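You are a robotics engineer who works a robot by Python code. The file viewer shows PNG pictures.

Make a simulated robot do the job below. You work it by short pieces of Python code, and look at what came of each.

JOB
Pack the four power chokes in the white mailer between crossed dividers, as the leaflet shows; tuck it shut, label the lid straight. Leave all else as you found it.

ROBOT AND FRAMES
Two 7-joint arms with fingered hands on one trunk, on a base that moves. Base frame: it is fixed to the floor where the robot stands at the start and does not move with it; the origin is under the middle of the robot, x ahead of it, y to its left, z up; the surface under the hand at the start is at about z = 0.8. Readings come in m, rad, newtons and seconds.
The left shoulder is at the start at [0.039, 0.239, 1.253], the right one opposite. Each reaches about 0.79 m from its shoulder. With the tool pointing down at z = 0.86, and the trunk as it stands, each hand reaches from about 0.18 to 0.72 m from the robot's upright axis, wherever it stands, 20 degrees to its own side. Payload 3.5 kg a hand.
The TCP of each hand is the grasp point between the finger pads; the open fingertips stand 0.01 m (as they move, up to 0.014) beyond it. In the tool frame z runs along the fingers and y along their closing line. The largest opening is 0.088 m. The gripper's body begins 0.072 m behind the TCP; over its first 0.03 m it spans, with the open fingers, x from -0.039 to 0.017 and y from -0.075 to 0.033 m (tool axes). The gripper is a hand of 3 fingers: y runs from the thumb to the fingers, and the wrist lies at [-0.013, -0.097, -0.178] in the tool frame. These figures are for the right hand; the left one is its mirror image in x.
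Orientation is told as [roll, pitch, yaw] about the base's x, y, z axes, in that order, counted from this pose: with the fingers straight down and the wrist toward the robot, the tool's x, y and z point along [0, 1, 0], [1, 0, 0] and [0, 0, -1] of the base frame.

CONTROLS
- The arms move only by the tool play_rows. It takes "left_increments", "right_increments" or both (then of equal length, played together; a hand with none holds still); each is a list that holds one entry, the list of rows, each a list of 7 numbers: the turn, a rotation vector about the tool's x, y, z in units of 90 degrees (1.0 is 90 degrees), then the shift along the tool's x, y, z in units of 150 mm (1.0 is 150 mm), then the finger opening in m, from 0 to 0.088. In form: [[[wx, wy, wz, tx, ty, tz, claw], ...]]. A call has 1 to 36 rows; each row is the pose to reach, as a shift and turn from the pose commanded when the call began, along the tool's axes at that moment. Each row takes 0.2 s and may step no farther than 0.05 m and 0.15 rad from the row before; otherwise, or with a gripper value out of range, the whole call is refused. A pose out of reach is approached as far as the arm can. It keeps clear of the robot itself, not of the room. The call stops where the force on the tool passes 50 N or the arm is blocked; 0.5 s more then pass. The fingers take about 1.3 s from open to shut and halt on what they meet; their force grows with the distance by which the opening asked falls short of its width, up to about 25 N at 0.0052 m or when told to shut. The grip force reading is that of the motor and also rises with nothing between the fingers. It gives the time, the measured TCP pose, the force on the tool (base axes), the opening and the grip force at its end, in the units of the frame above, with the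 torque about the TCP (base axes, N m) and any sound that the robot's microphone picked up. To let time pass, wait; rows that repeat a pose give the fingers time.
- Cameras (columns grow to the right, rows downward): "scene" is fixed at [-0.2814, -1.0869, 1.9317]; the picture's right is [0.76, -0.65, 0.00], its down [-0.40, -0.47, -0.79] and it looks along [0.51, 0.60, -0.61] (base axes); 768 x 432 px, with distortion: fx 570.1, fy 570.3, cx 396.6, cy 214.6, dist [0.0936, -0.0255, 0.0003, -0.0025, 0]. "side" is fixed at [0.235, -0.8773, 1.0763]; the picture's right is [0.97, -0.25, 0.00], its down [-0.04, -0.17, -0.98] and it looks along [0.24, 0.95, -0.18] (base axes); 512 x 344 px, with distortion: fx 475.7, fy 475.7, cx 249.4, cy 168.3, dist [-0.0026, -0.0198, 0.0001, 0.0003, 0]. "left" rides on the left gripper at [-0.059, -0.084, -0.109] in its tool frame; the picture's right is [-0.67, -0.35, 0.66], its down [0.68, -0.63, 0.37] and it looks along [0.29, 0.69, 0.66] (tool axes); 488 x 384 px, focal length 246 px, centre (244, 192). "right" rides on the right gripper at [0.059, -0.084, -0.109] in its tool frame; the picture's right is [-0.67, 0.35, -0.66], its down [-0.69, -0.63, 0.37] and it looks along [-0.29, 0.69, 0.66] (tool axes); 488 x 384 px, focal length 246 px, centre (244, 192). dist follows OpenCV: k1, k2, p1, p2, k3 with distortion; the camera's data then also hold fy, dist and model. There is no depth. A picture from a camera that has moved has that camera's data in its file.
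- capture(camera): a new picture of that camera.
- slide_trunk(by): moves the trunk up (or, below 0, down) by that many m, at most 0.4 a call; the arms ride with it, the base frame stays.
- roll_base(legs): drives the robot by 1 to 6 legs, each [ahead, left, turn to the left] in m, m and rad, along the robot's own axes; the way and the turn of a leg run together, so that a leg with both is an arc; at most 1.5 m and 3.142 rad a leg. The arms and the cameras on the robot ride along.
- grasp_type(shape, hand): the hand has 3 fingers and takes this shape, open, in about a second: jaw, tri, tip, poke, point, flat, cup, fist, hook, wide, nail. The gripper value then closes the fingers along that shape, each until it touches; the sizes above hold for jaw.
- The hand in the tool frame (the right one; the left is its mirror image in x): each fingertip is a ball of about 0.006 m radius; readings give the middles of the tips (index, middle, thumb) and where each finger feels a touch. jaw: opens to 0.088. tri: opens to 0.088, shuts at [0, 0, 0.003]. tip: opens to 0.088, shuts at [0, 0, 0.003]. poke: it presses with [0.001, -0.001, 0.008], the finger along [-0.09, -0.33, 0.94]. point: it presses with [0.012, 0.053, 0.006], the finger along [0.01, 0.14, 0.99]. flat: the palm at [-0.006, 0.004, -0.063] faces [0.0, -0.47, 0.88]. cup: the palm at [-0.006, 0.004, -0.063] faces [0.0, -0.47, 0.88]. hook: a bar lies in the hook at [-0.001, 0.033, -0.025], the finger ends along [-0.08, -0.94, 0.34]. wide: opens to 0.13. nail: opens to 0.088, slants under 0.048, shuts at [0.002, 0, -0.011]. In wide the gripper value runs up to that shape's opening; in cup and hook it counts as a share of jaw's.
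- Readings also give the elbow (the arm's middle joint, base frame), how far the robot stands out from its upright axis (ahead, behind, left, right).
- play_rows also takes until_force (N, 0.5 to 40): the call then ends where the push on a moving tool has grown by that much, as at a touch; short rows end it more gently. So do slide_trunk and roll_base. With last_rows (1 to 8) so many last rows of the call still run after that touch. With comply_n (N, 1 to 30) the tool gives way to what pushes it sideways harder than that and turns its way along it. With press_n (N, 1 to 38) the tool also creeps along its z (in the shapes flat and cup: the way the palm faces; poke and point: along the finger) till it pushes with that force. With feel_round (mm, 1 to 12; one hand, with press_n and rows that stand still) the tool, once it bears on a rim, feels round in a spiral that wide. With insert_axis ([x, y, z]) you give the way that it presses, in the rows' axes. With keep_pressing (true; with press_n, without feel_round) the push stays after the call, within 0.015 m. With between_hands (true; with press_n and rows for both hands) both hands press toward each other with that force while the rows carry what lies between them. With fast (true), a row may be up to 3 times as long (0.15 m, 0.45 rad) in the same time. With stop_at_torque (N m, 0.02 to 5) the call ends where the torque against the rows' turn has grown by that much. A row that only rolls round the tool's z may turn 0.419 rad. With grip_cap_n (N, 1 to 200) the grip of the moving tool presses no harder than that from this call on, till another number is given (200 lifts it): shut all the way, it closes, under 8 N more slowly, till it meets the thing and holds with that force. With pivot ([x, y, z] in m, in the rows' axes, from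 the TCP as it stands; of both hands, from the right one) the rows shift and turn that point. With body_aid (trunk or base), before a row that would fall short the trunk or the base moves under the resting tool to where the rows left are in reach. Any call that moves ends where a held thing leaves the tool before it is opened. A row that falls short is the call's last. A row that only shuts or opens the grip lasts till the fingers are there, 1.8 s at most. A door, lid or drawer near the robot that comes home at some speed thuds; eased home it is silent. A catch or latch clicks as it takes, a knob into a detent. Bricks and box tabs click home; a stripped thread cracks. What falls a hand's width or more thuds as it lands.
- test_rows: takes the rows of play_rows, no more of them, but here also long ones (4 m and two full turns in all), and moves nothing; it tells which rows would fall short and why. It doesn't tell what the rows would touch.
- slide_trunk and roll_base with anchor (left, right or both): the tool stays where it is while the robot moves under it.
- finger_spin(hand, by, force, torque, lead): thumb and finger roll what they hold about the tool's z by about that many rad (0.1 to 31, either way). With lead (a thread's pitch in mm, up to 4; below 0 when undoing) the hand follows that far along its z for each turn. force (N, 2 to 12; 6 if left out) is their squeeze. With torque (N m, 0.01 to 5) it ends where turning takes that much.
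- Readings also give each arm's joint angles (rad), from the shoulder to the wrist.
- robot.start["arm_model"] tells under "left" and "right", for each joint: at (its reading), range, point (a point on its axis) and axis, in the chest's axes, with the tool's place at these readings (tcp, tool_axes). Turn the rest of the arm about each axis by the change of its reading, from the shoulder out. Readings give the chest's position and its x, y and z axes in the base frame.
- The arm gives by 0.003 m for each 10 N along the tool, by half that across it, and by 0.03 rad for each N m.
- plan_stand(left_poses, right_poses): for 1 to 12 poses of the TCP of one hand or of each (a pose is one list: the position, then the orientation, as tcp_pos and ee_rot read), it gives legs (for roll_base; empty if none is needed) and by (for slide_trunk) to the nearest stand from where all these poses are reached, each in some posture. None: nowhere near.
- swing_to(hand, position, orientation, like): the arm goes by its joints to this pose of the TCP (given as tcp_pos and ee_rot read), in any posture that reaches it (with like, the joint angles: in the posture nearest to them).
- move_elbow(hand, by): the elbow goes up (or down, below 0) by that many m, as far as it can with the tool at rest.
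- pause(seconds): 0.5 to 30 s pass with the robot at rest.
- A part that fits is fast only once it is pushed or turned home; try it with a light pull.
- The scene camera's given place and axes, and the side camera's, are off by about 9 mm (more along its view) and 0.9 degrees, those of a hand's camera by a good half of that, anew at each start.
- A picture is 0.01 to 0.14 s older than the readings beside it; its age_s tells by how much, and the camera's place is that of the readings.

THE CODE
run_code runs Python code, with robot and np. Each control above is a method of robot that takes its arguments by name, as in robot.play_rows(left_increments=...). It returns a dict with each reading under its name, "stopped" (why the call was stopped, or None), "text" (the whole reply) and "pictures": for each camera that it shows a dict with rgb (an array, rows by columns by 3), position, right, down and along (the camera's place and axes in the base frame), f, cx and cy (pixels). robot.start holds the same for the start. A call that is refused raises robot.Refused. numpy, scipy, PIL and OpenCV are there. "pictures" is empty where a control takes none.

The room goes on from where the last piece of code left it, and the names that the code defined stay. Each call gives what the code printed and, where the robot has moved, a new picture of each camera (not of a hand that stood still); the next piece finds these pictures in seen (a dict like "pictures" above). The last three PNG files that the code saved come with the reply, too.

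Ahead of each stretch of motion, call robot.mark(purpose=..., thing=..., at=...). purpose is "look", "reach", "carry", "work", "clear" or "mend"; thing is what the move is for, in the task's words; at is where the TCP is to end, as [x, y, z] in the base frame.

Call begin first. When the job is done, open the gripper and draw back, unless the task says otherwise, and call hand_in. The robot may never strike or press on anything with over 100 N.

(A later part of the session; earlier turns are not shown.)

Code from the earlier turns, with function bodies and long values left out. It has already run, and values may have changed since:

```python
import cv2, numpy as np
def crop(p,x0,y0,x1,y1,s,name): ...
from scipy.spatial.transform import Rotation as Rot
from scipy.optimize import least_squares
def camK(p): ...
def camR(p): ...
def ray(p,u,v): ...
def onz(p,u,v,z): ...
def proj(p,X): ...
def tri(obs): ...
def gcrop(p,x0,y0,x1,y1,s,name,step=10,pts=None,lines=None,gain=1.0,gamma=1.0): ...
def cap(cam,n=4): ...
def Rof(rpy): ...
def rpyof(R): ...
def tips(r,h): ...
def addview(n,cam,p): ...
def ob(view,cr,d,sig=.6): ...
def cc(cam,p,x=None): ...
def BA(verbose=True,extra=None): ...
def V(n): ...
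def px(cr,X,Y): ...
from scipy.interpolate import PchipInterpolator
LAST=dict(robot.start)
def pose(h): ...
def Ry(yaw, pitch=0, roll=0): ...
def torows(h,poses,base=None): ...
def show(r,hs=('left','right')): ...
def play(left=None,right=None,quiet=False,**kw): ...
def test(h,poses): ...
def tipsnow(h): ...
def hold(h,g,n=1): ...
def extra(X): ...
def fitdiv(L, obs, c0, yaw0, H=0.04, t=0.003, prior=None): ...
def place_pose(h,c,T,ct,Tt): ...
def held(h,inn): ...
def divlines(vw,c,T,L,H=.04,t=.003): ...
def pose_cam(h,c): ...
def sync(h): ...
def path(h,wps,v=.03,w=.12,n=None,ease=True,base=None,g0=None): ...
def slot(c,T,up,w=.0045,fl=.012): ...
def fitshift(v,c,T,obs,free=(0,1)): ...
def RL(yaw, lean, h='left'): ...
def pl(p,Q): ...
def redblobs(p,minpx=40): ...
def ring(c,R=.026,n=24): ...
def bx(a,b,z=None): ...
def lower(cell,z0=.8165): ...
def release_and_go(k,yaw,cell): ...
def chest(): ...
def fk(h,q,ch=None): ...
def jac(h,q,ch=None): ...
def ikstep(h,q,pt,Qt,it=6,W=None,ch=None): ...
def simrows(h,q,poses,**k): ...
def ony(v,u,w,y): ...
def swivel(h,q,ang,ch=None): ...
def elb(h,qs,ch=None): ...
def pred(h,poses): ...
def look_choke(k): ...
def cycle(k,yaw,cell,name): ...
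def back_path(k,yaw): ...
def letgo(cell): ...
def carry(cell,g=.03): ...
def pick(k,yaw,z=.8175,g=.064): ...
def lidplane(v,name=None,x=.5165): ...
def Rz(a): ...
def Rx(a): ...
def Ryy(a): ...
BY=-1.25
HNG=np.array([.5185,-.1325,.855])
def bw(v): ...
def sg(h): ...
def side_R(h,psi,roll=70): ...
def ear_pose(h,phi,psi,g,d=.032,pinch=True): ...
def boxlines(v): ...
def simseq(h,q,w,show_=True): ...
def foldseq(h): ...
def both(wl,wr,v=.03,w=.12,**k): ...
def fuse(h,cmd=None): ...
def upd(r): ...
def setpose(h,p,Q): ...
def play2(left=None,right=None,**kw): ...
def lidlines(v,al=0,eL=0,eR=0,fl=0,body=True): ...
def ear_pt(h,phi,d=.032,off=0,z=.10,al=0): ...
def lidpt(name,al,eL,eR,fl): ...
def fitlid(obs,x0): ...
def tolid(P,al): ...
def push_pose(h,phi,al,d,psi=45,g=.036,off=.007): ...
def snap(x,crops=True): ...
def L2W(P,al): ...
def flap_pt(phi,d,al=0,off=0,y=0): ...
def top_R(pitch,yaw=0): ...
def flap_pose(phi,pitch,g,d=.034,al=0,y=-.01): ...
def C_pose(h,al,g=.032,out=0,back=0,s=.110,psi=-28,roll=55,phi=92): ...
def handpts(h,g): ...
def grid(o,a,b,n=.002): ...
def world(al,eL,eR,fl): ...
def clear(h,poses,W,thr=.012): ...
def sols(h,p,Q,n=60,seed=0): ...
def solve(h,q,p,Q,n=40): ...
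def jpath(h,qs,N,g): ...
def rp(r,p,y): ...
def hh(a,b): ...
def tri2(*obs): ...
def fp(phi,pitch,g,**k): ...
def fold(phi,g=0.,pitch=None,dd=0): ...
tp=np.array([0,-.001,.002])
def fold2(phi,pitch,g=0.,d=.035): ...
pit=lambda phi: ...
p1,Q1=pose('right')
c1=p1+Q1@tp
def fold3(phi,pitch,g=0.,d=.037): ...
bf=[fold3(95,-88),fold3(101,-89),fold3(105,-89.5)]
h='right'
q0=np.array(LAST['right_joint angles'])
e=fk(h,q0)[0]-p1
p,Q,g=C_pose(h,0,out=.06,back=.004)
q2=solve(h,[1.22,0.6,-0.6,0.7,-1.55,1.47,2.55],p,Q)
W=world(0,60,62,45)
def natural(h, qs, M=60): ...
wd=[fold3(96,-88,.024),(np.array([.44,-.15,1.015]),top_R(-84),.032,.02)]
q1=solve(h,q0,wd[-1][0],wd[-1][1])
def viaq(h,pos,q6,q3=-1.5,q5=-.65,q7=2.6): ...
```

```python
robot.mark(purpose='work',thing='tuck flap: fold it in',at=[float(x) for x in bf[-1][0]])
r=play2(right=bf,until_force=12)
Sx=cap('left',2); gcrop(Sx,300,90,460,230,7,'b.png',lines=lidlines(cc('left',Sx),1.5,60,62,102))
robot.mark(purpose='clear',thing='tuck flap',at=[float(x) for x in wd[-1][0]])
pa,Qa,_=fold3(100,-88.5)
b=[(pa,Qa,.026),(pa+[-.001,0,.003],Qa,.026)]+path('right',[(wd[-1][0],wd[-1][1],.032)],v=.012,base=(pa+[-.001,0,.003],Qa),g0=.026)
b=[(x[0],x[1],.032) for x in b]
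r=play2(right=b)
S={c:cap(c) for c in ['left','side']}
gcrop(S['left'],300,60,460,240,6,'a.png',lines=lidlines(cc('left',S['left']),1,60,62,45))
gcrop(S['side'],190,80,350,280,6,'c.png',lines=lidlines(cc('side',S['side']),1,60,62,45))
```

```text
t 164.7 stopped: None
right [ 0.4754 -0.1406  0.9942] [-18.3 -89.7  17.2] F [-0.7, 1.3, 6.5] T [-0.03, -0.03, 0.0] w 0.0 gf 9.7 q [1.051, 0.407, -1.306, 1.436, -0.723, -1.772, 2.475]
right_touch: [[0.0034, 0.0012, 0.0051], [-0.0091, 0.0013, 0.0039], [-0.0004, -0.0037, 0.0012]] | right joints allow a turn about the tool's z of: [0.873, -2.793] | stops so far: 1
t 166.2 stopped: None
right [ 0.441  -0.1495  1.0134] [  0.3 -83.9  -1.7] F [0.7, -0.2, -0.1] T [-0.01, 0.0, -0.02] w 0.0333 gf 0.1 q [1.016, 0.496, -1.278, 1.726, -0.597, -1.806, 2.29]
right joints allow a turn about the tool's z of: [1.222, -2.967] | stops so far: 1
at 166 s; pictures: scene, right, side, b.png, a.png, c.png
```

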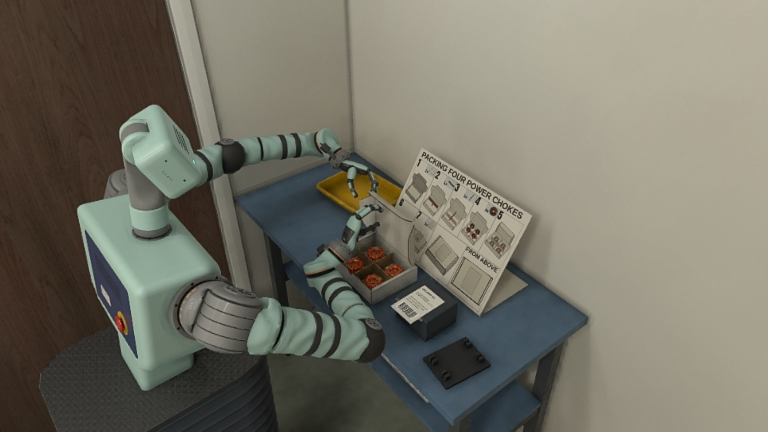

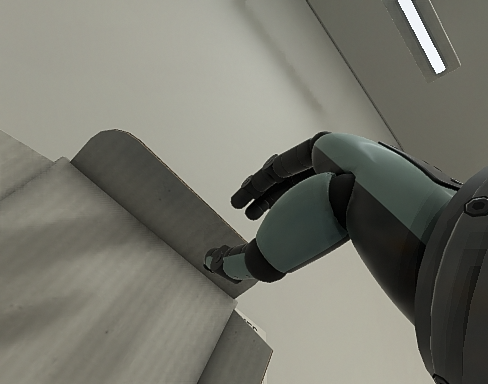

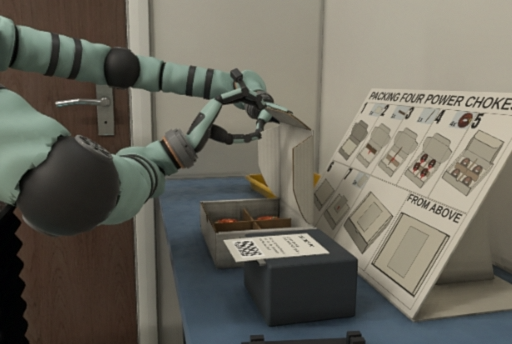

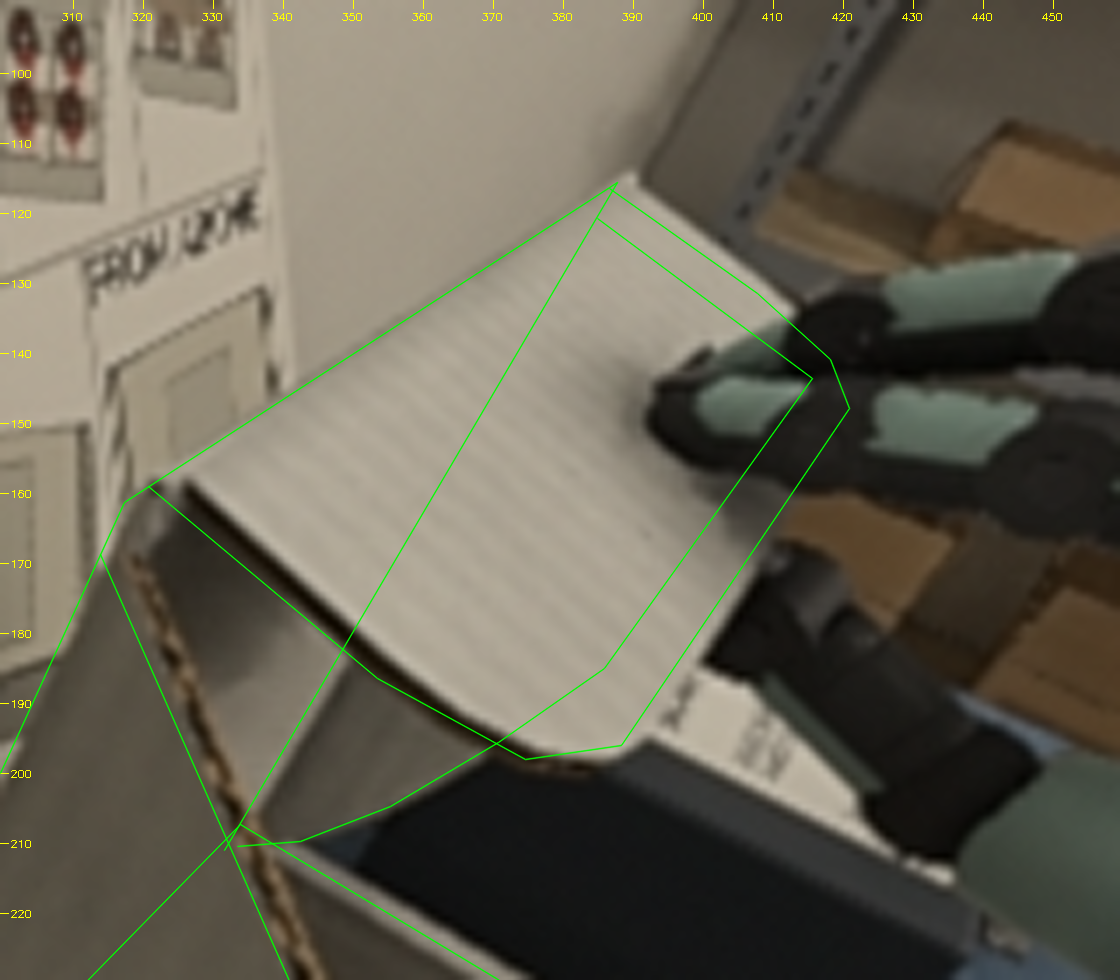

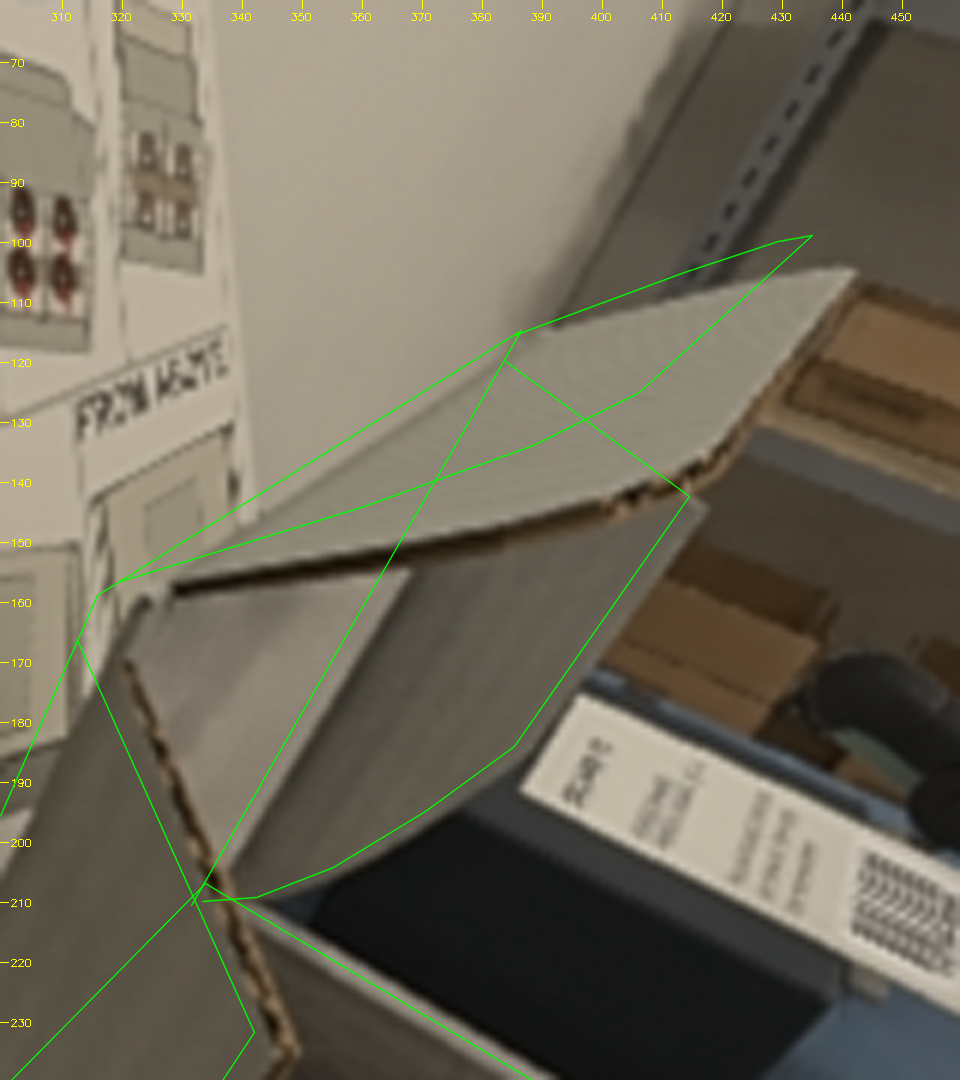

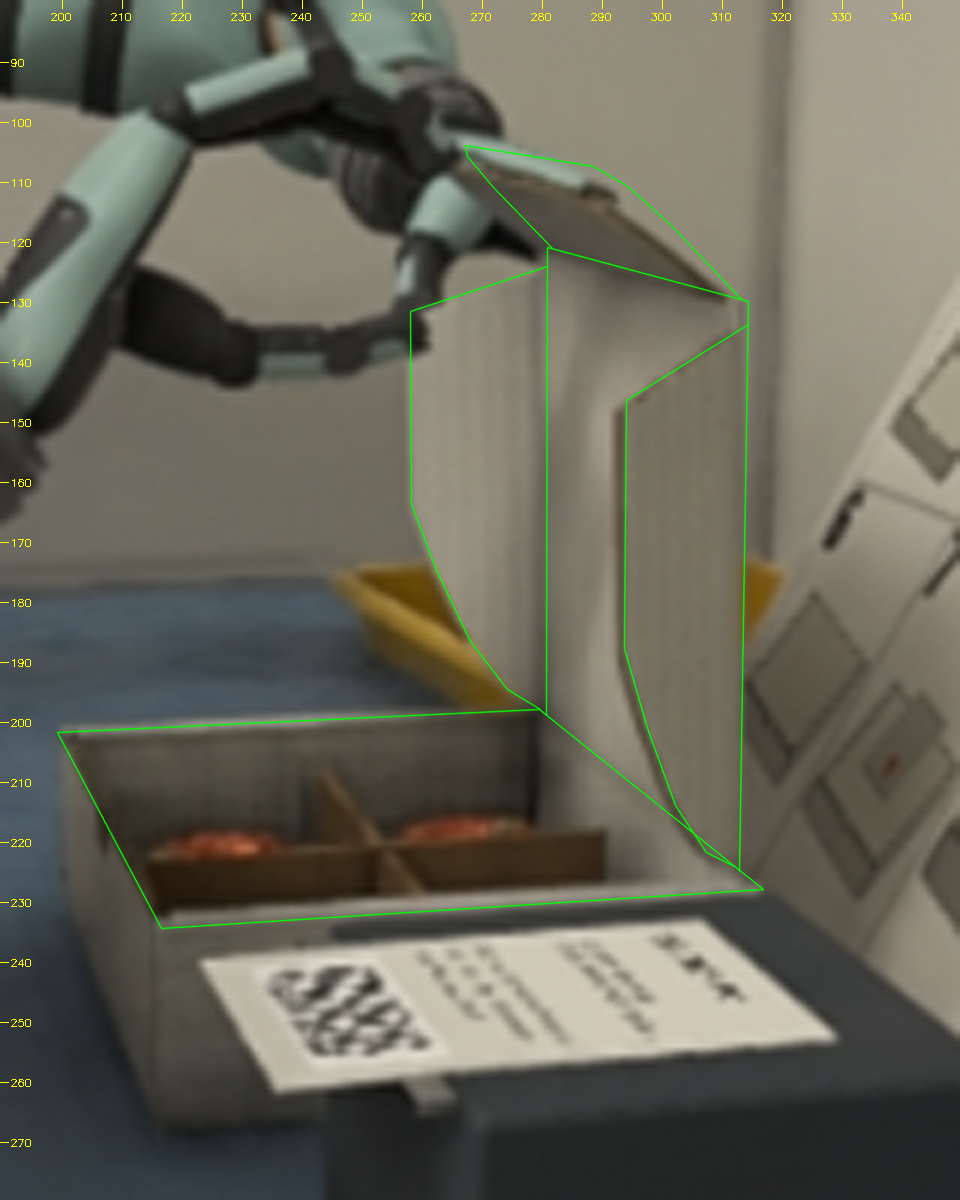

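```python
h='right'; q1=np.array(LAST['right_joint angles']); p1,Q1=pose(h)
p,Q,g=C_pose(h,2,out=.045,back=.005)
v1,v2=(.46,-.27,1.02),(.51,-.305,1.0); A=viaq(h,np.array(v1),-1.1,q3=-1.45,q7=2.5); B=viaq(h,np.array(v2),0,q3=-1.7)
for rep in range(3):
    qs,err=natural(h,[q1,A,B,solve(h,[1.5,.82,-1.6,.78,-.4,1.2,2.3],p,Q)],M=40)
    A=viaq(h,np.array(v1),-1.1,*qs[1][[2,4,6]]); B=viaq(h,np.array(v2),0,*qs[2][[2,4,6]])
b,qq=jpath(h,qs,26,.032); e=p1-fk(h,q1)[0]; print(e)
b=[(x[0]+e*max(0,1-(i+1)/15),x[1],x[2]) for i,x in enumerate(b)]
st=[(np.linalg.norm(y[0]-x[0]),Rot.from_matrix(x[1].T@y[1]).magnitude()) for x,y in zip([(p1,Q1)]+b,b)]; print(np.max(st,0))
for sw in (-.15,0,.15):
    o=simrows(h,swivel(h,q1,sw),b,it=3); print(sw,o[-1].round(2),'max step',np.abs(np.diff(o,axis=0)).max().round(2),'q7 max',o[:,6].max().round(2))
clear(h,b,world(2.5,60,62,53),thr=.02); test(h,b)
```

```text
[ 0.0029 -0.0011 -0.0021]
[0.0303 0.103 ]
-0.15 [ 1.52  0.86 -1.69  0.86 -0.3   1.09  2.31] max step 0.14 q7 max 2.46
0 [ 1.49  0.86 -1.6   0.87 -0.4   1.09  2.35] max step 0.15 q7 max 2.52
0.15 [ 1.45  0.86 -1.5   0.87 -0.51  1.1   2.39] max step 0.16 q7 max 2.6
right {('middle', 'flap'): (0.0128, 2), ('index', 'flap'): (0.0134, 2)}
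every row is in reach
right fingertips at the last pose, as now bent (base frame): [[0.524, -0.249, 0.968], [0.53, -0.255, 0.957], [0.485, -0.272, 0.963]]
at 166 s; pictures: scene, side
```

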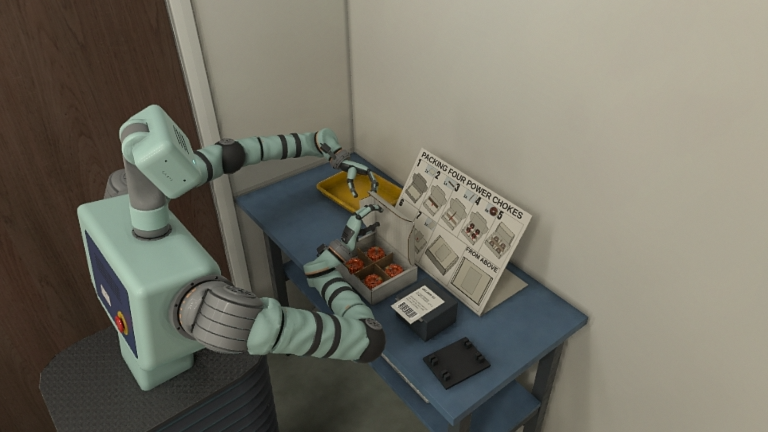

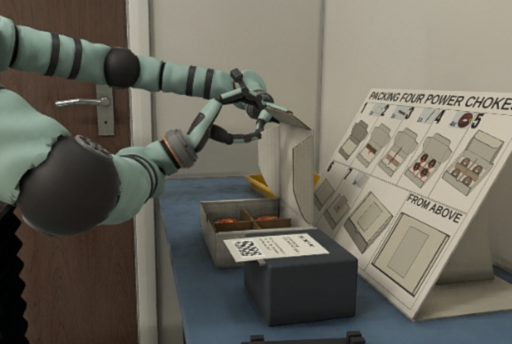

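```python
robot.mark(purpose='reach',thing='right ear and back of the mailer lid',at=[float(x) for x in b[-1][0]])
r=play2(right=b)
S={c:cap(c) for c in ['left','right','side']}
gcrop(S['left'],188,84,488,384,4,'a.png',step=20,lines=lidlines(cc('left',S['left']),2.5,60,62,53))
gcrop(S['right'],0,84,300,384,4,'b.png',step=20,lines=lidlines(cc('right',S['right']),2.5,60,62,53))
gcrop(S['side'],190,80,350,280,6,'c.png',lines=lidlines(cc('side',S['side']),2.5,60,62,53))
```

```text
t 172.3 stopped: None
right [ 0.5076 -0.2646  0.9661] [53.9 -1.8 26.5] F [-0.5, 0.1, 0.1] T [0.0, 0.0, -0.01] w 0.0332 gf 0.0 q [1.501, 0.876, -1.62, 0.901, -0.375, 1.059, 2.353]
right joints allow a turn about the tool's z of: [0.524, -0.349] | stops so far: 1
at 172 s; pictures: scene, right, side, a.png, b.png, c.png
```

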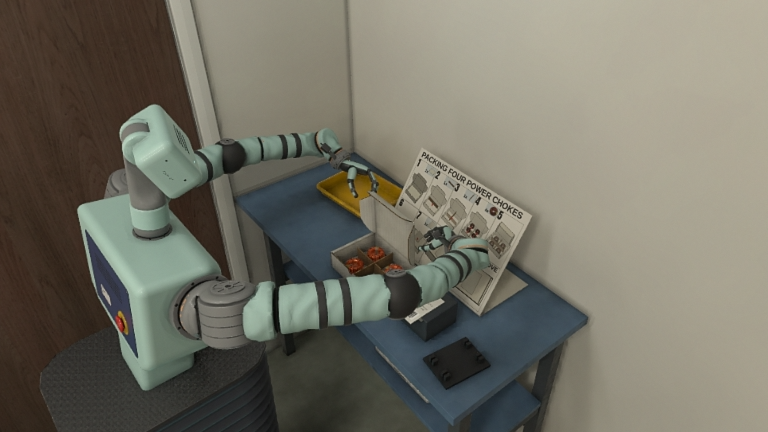

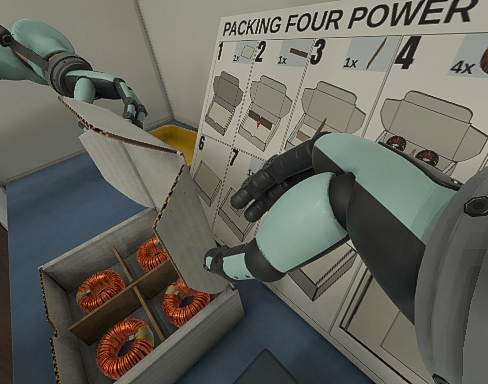

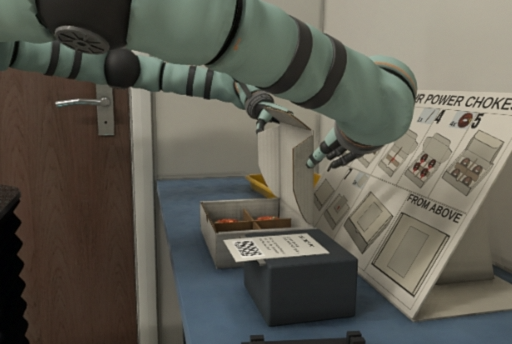

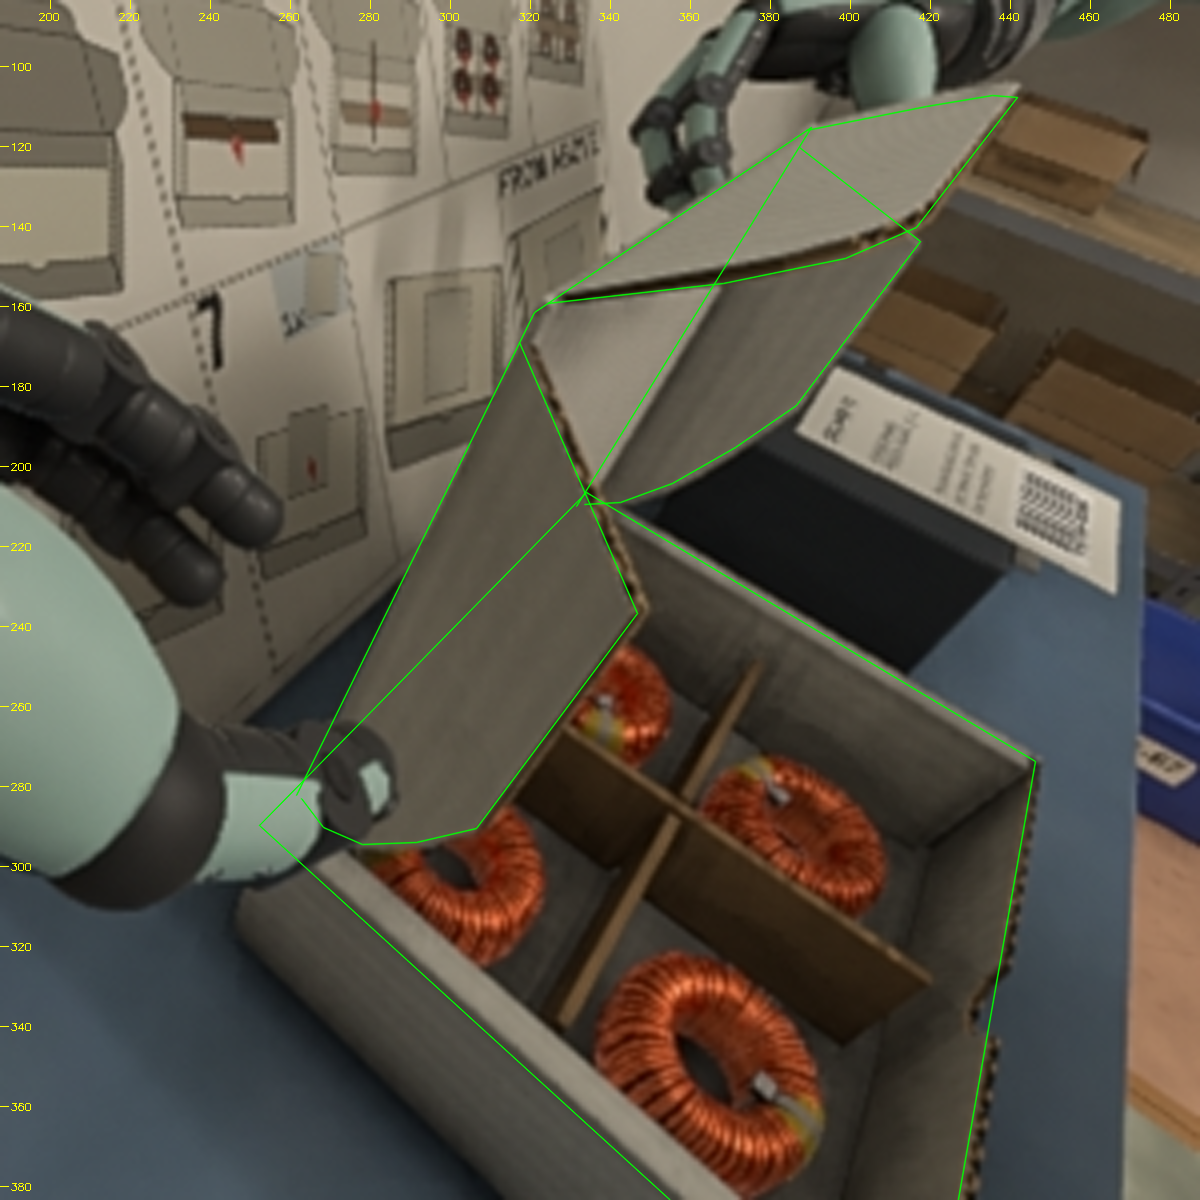

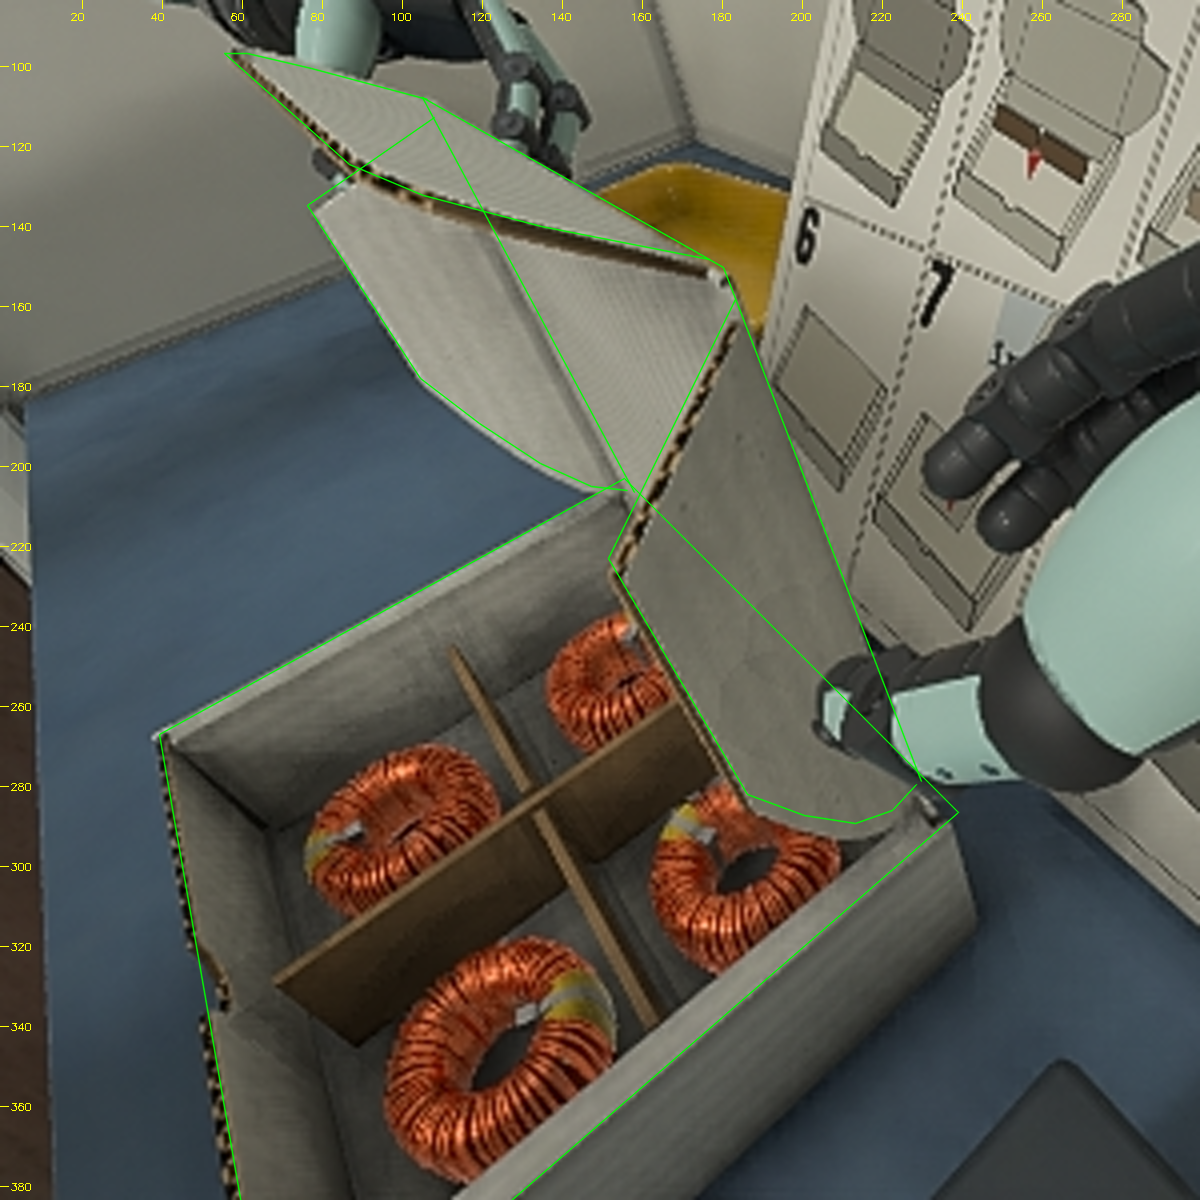

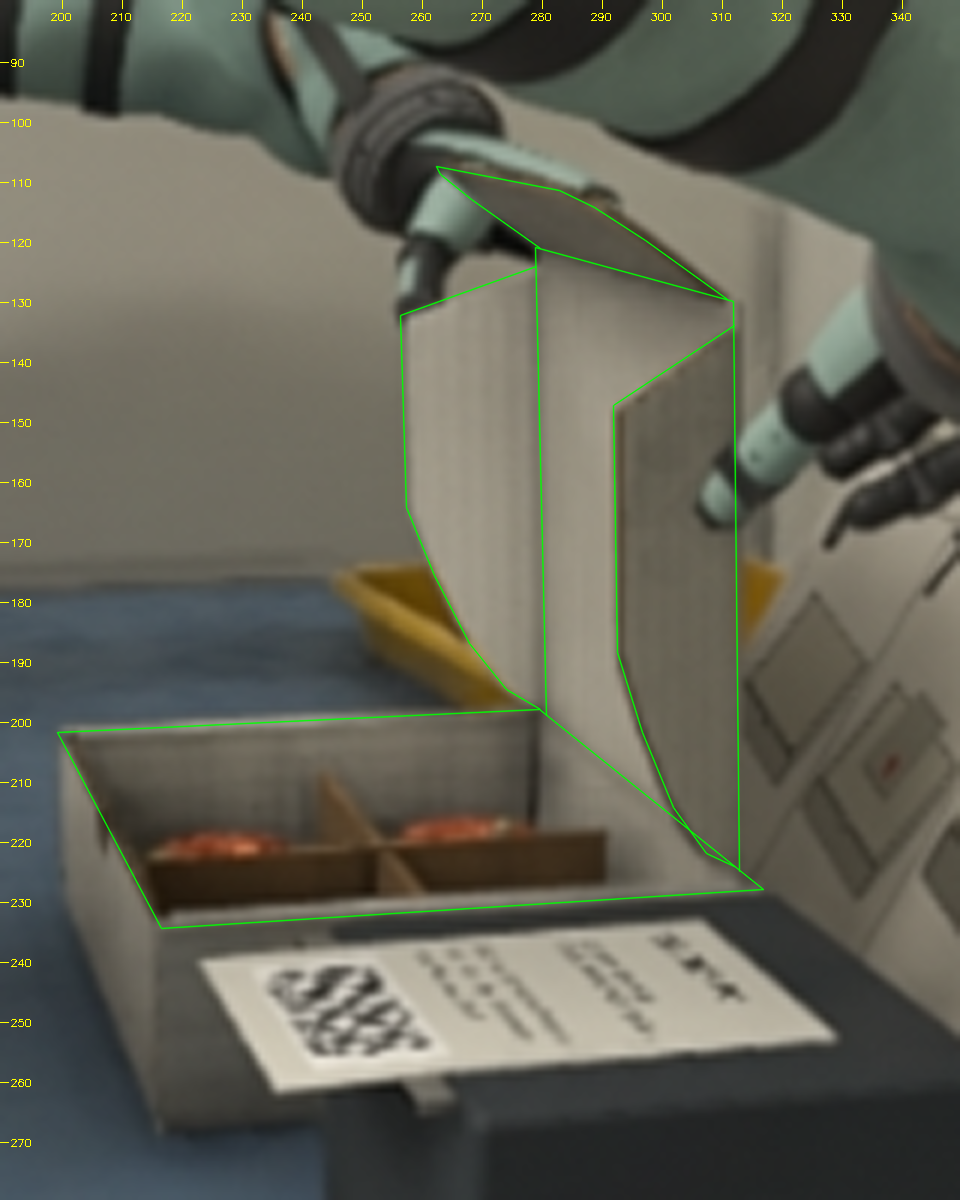

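```python
S6=S; vl=cc('left',S['left']); vr=cc('right',S['right'])
tb=lambda P:(Rz(-BY)@(np.array(P)-HNG)).round(4)
for n,a_,b_ in [('RL',(303,303),(153,255)),('RR',(336,260),(186,303)),('FL',(365,352),(100,291)),('FR',(386,292),(125,349))]:
    P,res=tri2((vl,a_),(vr,b_)); print(n,tb(P),res)
print('d1 left end',tb(onz(vr,113,245,.842)),'d1 right end',tb(onz(vl,377.5,249,.842)),'d2 front',tb(onz(vr,69,329,.842)),tb(onz(vl,420,328,.842)))
ring=lambda c,rr:[bw([c[0]+rr*np.cos(t),c[1]+rr*np.sin(t),c[2]]) for t in np.linspace(0,6.284,30)]
for h,v,n,cr in(('left',vl,'a.png',(240,190,460,384)),('right',vr,'b.png',(30,190,250,384))):
    L=[proj(v,np.array([bw([x,y,z]) for x,y in[(0,.0905),(-.152,.0905),(-.152,-.0905),(0,-.0905),(0,.0905)]])) for z in(-.001,-.052)]
    gcrop(S[h],*cr,5,n,step=20,lines=L)
```

```text
RL [-0.0415  0.0465 -0.0384] [-0. -0. -0.  0.]
RR [-0.0432 -0.0478 -0.0415] [-0. -0. -0.  0.]
FL [-0.1152  0.044  -0.0379] [-0.4 -0.2 -0.6  0.2]
FR [-0.1129 -0.0481 -0.0371] [ 0.5  0.2  0.4 -0.2]
d1 left end [-0.076   0.0791 -0.013 ] d1 right end [-0.0779 -0.0835 -0.013 ] d2 front [-0.1455 -0.0043 -0.013 ] [-0.1466 -0.0065 -0.013 ]
at 172 s; pictures: a.png, b.png
```

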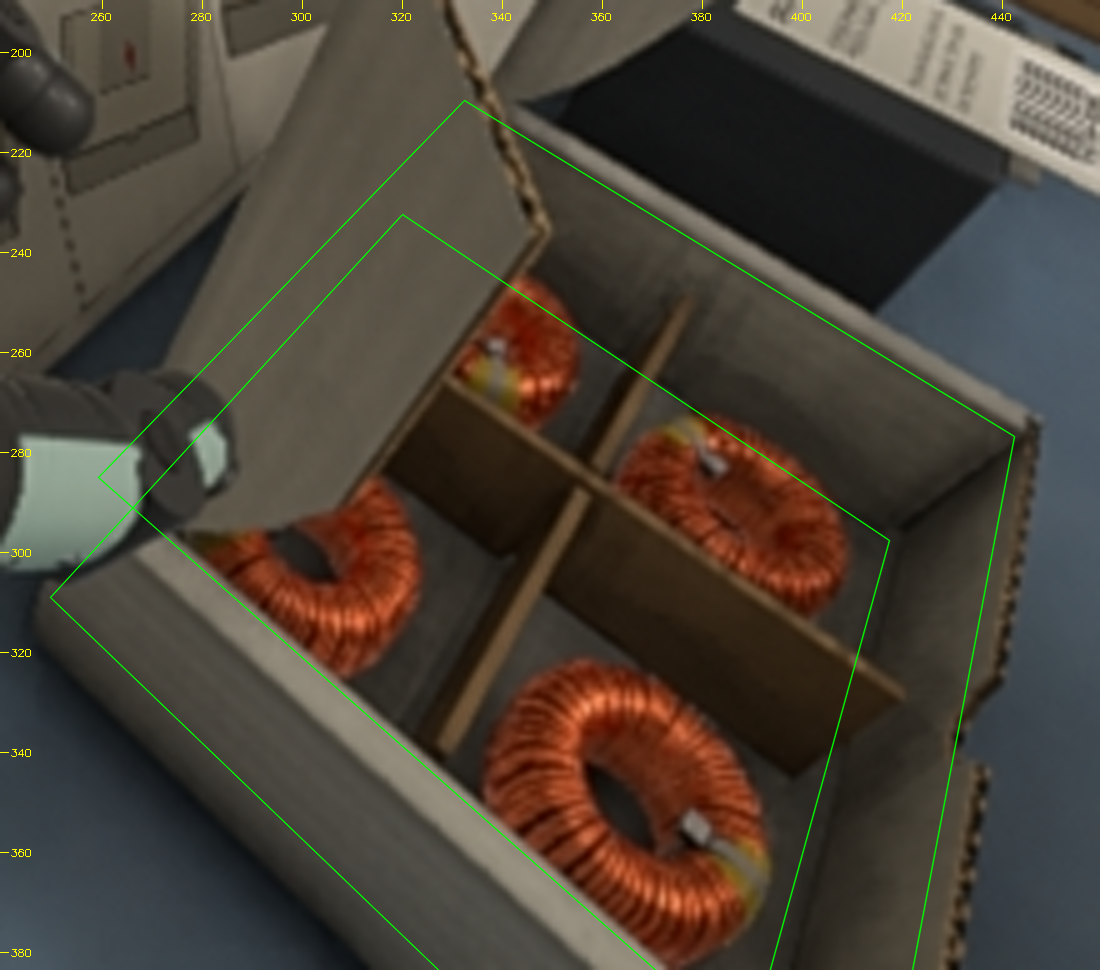

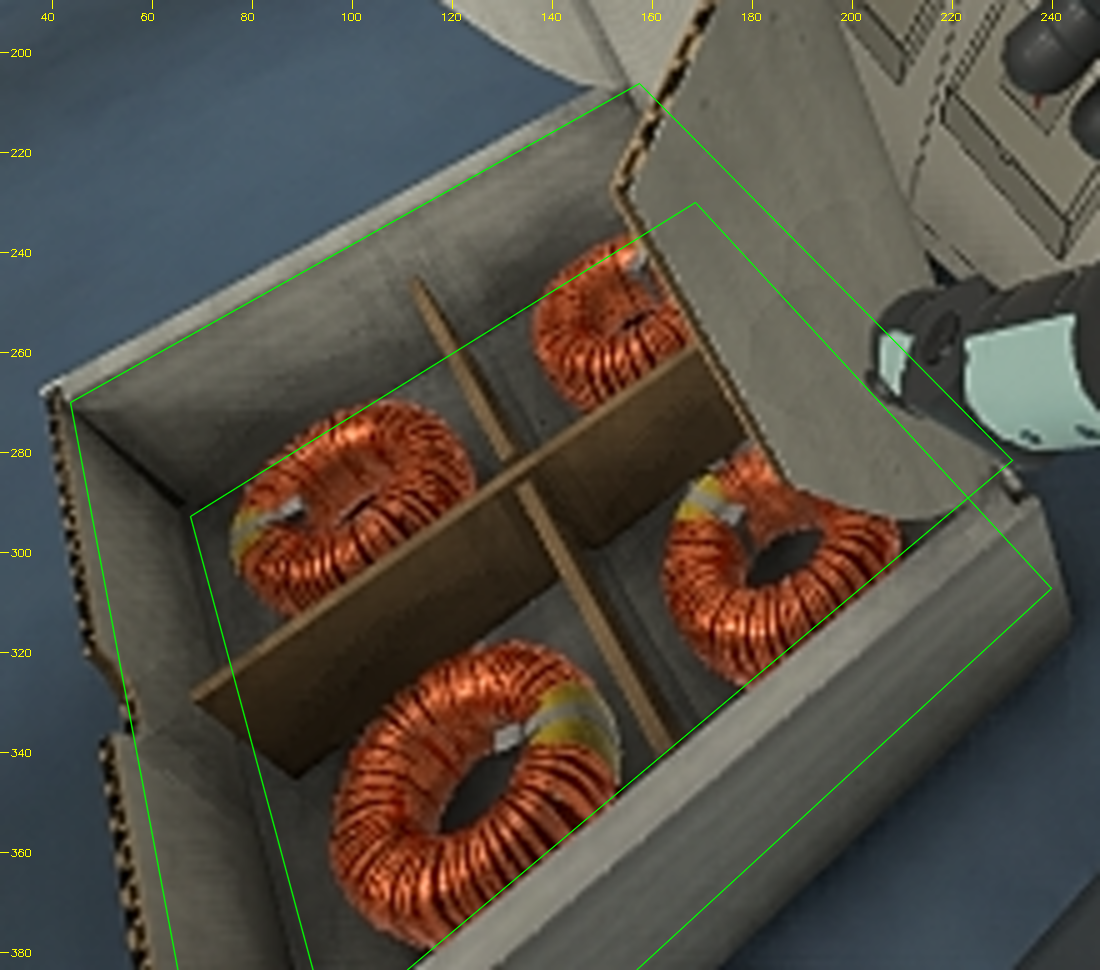

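```python
OFF={'left':np.array([0,-.001,0]),'right':np.array([0,-.0005,0])}
def CP(h,al,**k):
    p,Q,g=C_pose(h,al,**k); return p+OFF[h],Q,g
w={h:[CP(h,2.5,out=.024,back=.005)+(.012,),CP(h,3,out=.008,back=.003)+(.006,),CP(h,5.5,out=0,back=0)+(.005,),CP(h,12)+(.006,)] for h in('left','right')}
a,b=both(w['left'],w['right'],v=.01,w=.06); print(len(a)); pred('left',a); pred('right',b)
robot.mark(purpose='work',thing='ears of the lid: hold them in and close the lid',at=[float(x) for x in b[-1][0]])
r=play2(left=a,right=b,until_force=8)
print(tips(LAST,'left'),tips(LAST,'right'))
def snap2(x,crl=(188,84,488,384),crr=(0,84,300,384)):
    S={c:cap(c) for c in ['left','right','side']}
    gcrop(S['left'],*crl,4,'a.png',step=20,lines=lidlines(cc('left',S['left']),*x))
    gcrop(S['right'],*crr,4,'b.png',step=20,lines=lidlines(cc('right',S['right']),*x))
    gcrop(S['side'],190,80,350,280,6,'c.png',lines=lidlines(cc('side',S['side']),*x)); return S
S=snap2((12,92,92,53))
```

```text
12
pred elbow y 0.223 0.259 z min 1.088 end [0.2039 0.2593 1.0879] margin [1.59 1.12 1.39 0.65 1.95 1.57 0.38]
pred elbow y -0.516 -0.485 z min 1.142 end [ 0.2023 -0.5157  1.1417] margin [1.46 1.25 0.95 0.84 2.49 1.79 0.6 ]
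t 176.8 stopped: None
left [ 0.4878 -0.0466  0.9618] [-49.4 -10.9 -29.8] F [1.1, 1.3, -0.2] T [0.02, 0.01, -0.01] w 0.03 gf 0.0 q [1.257, 0.829, -1.105, 1.154, -0.901, 0.836, 2.602]
right [ 0.4828 -0.2165  0.9617] [ 49.3 -10.7  27.3] F [0.3, -2.2, 0.3] T [0.0, 0.01, 0.0] w 0.0316 gf 0.1 q [1.449, 0.956, -1.525, 1.237, -0.312, 0.684, 2.339]
left_touch: [-, -, [-0.0033, -0.0219, 0.0082]] | right_touch: [-, -, [0.0032, -0.0199, 0.0071]] | left joints allow a turn about the tool's z of: [0.698, -0.175] | right joints allow a turn about the tool's z of: [0.698, -0.698] | stops so far: 1
[[ 0.5028 -0.0634  0.9665]
 [ 0.5105 -0.0562  0.9566]
 [ 0.4675 -0.0372  0.9558]] [[ 0.5001 -0.2027  0.9679]
 [ 0.5062 -0.2093  0.9568]
 [ 0.4623 -0.2254  0.9554]]
at 177 s; pictures: scene, right, left, side, a.png, b.png, c.png
```

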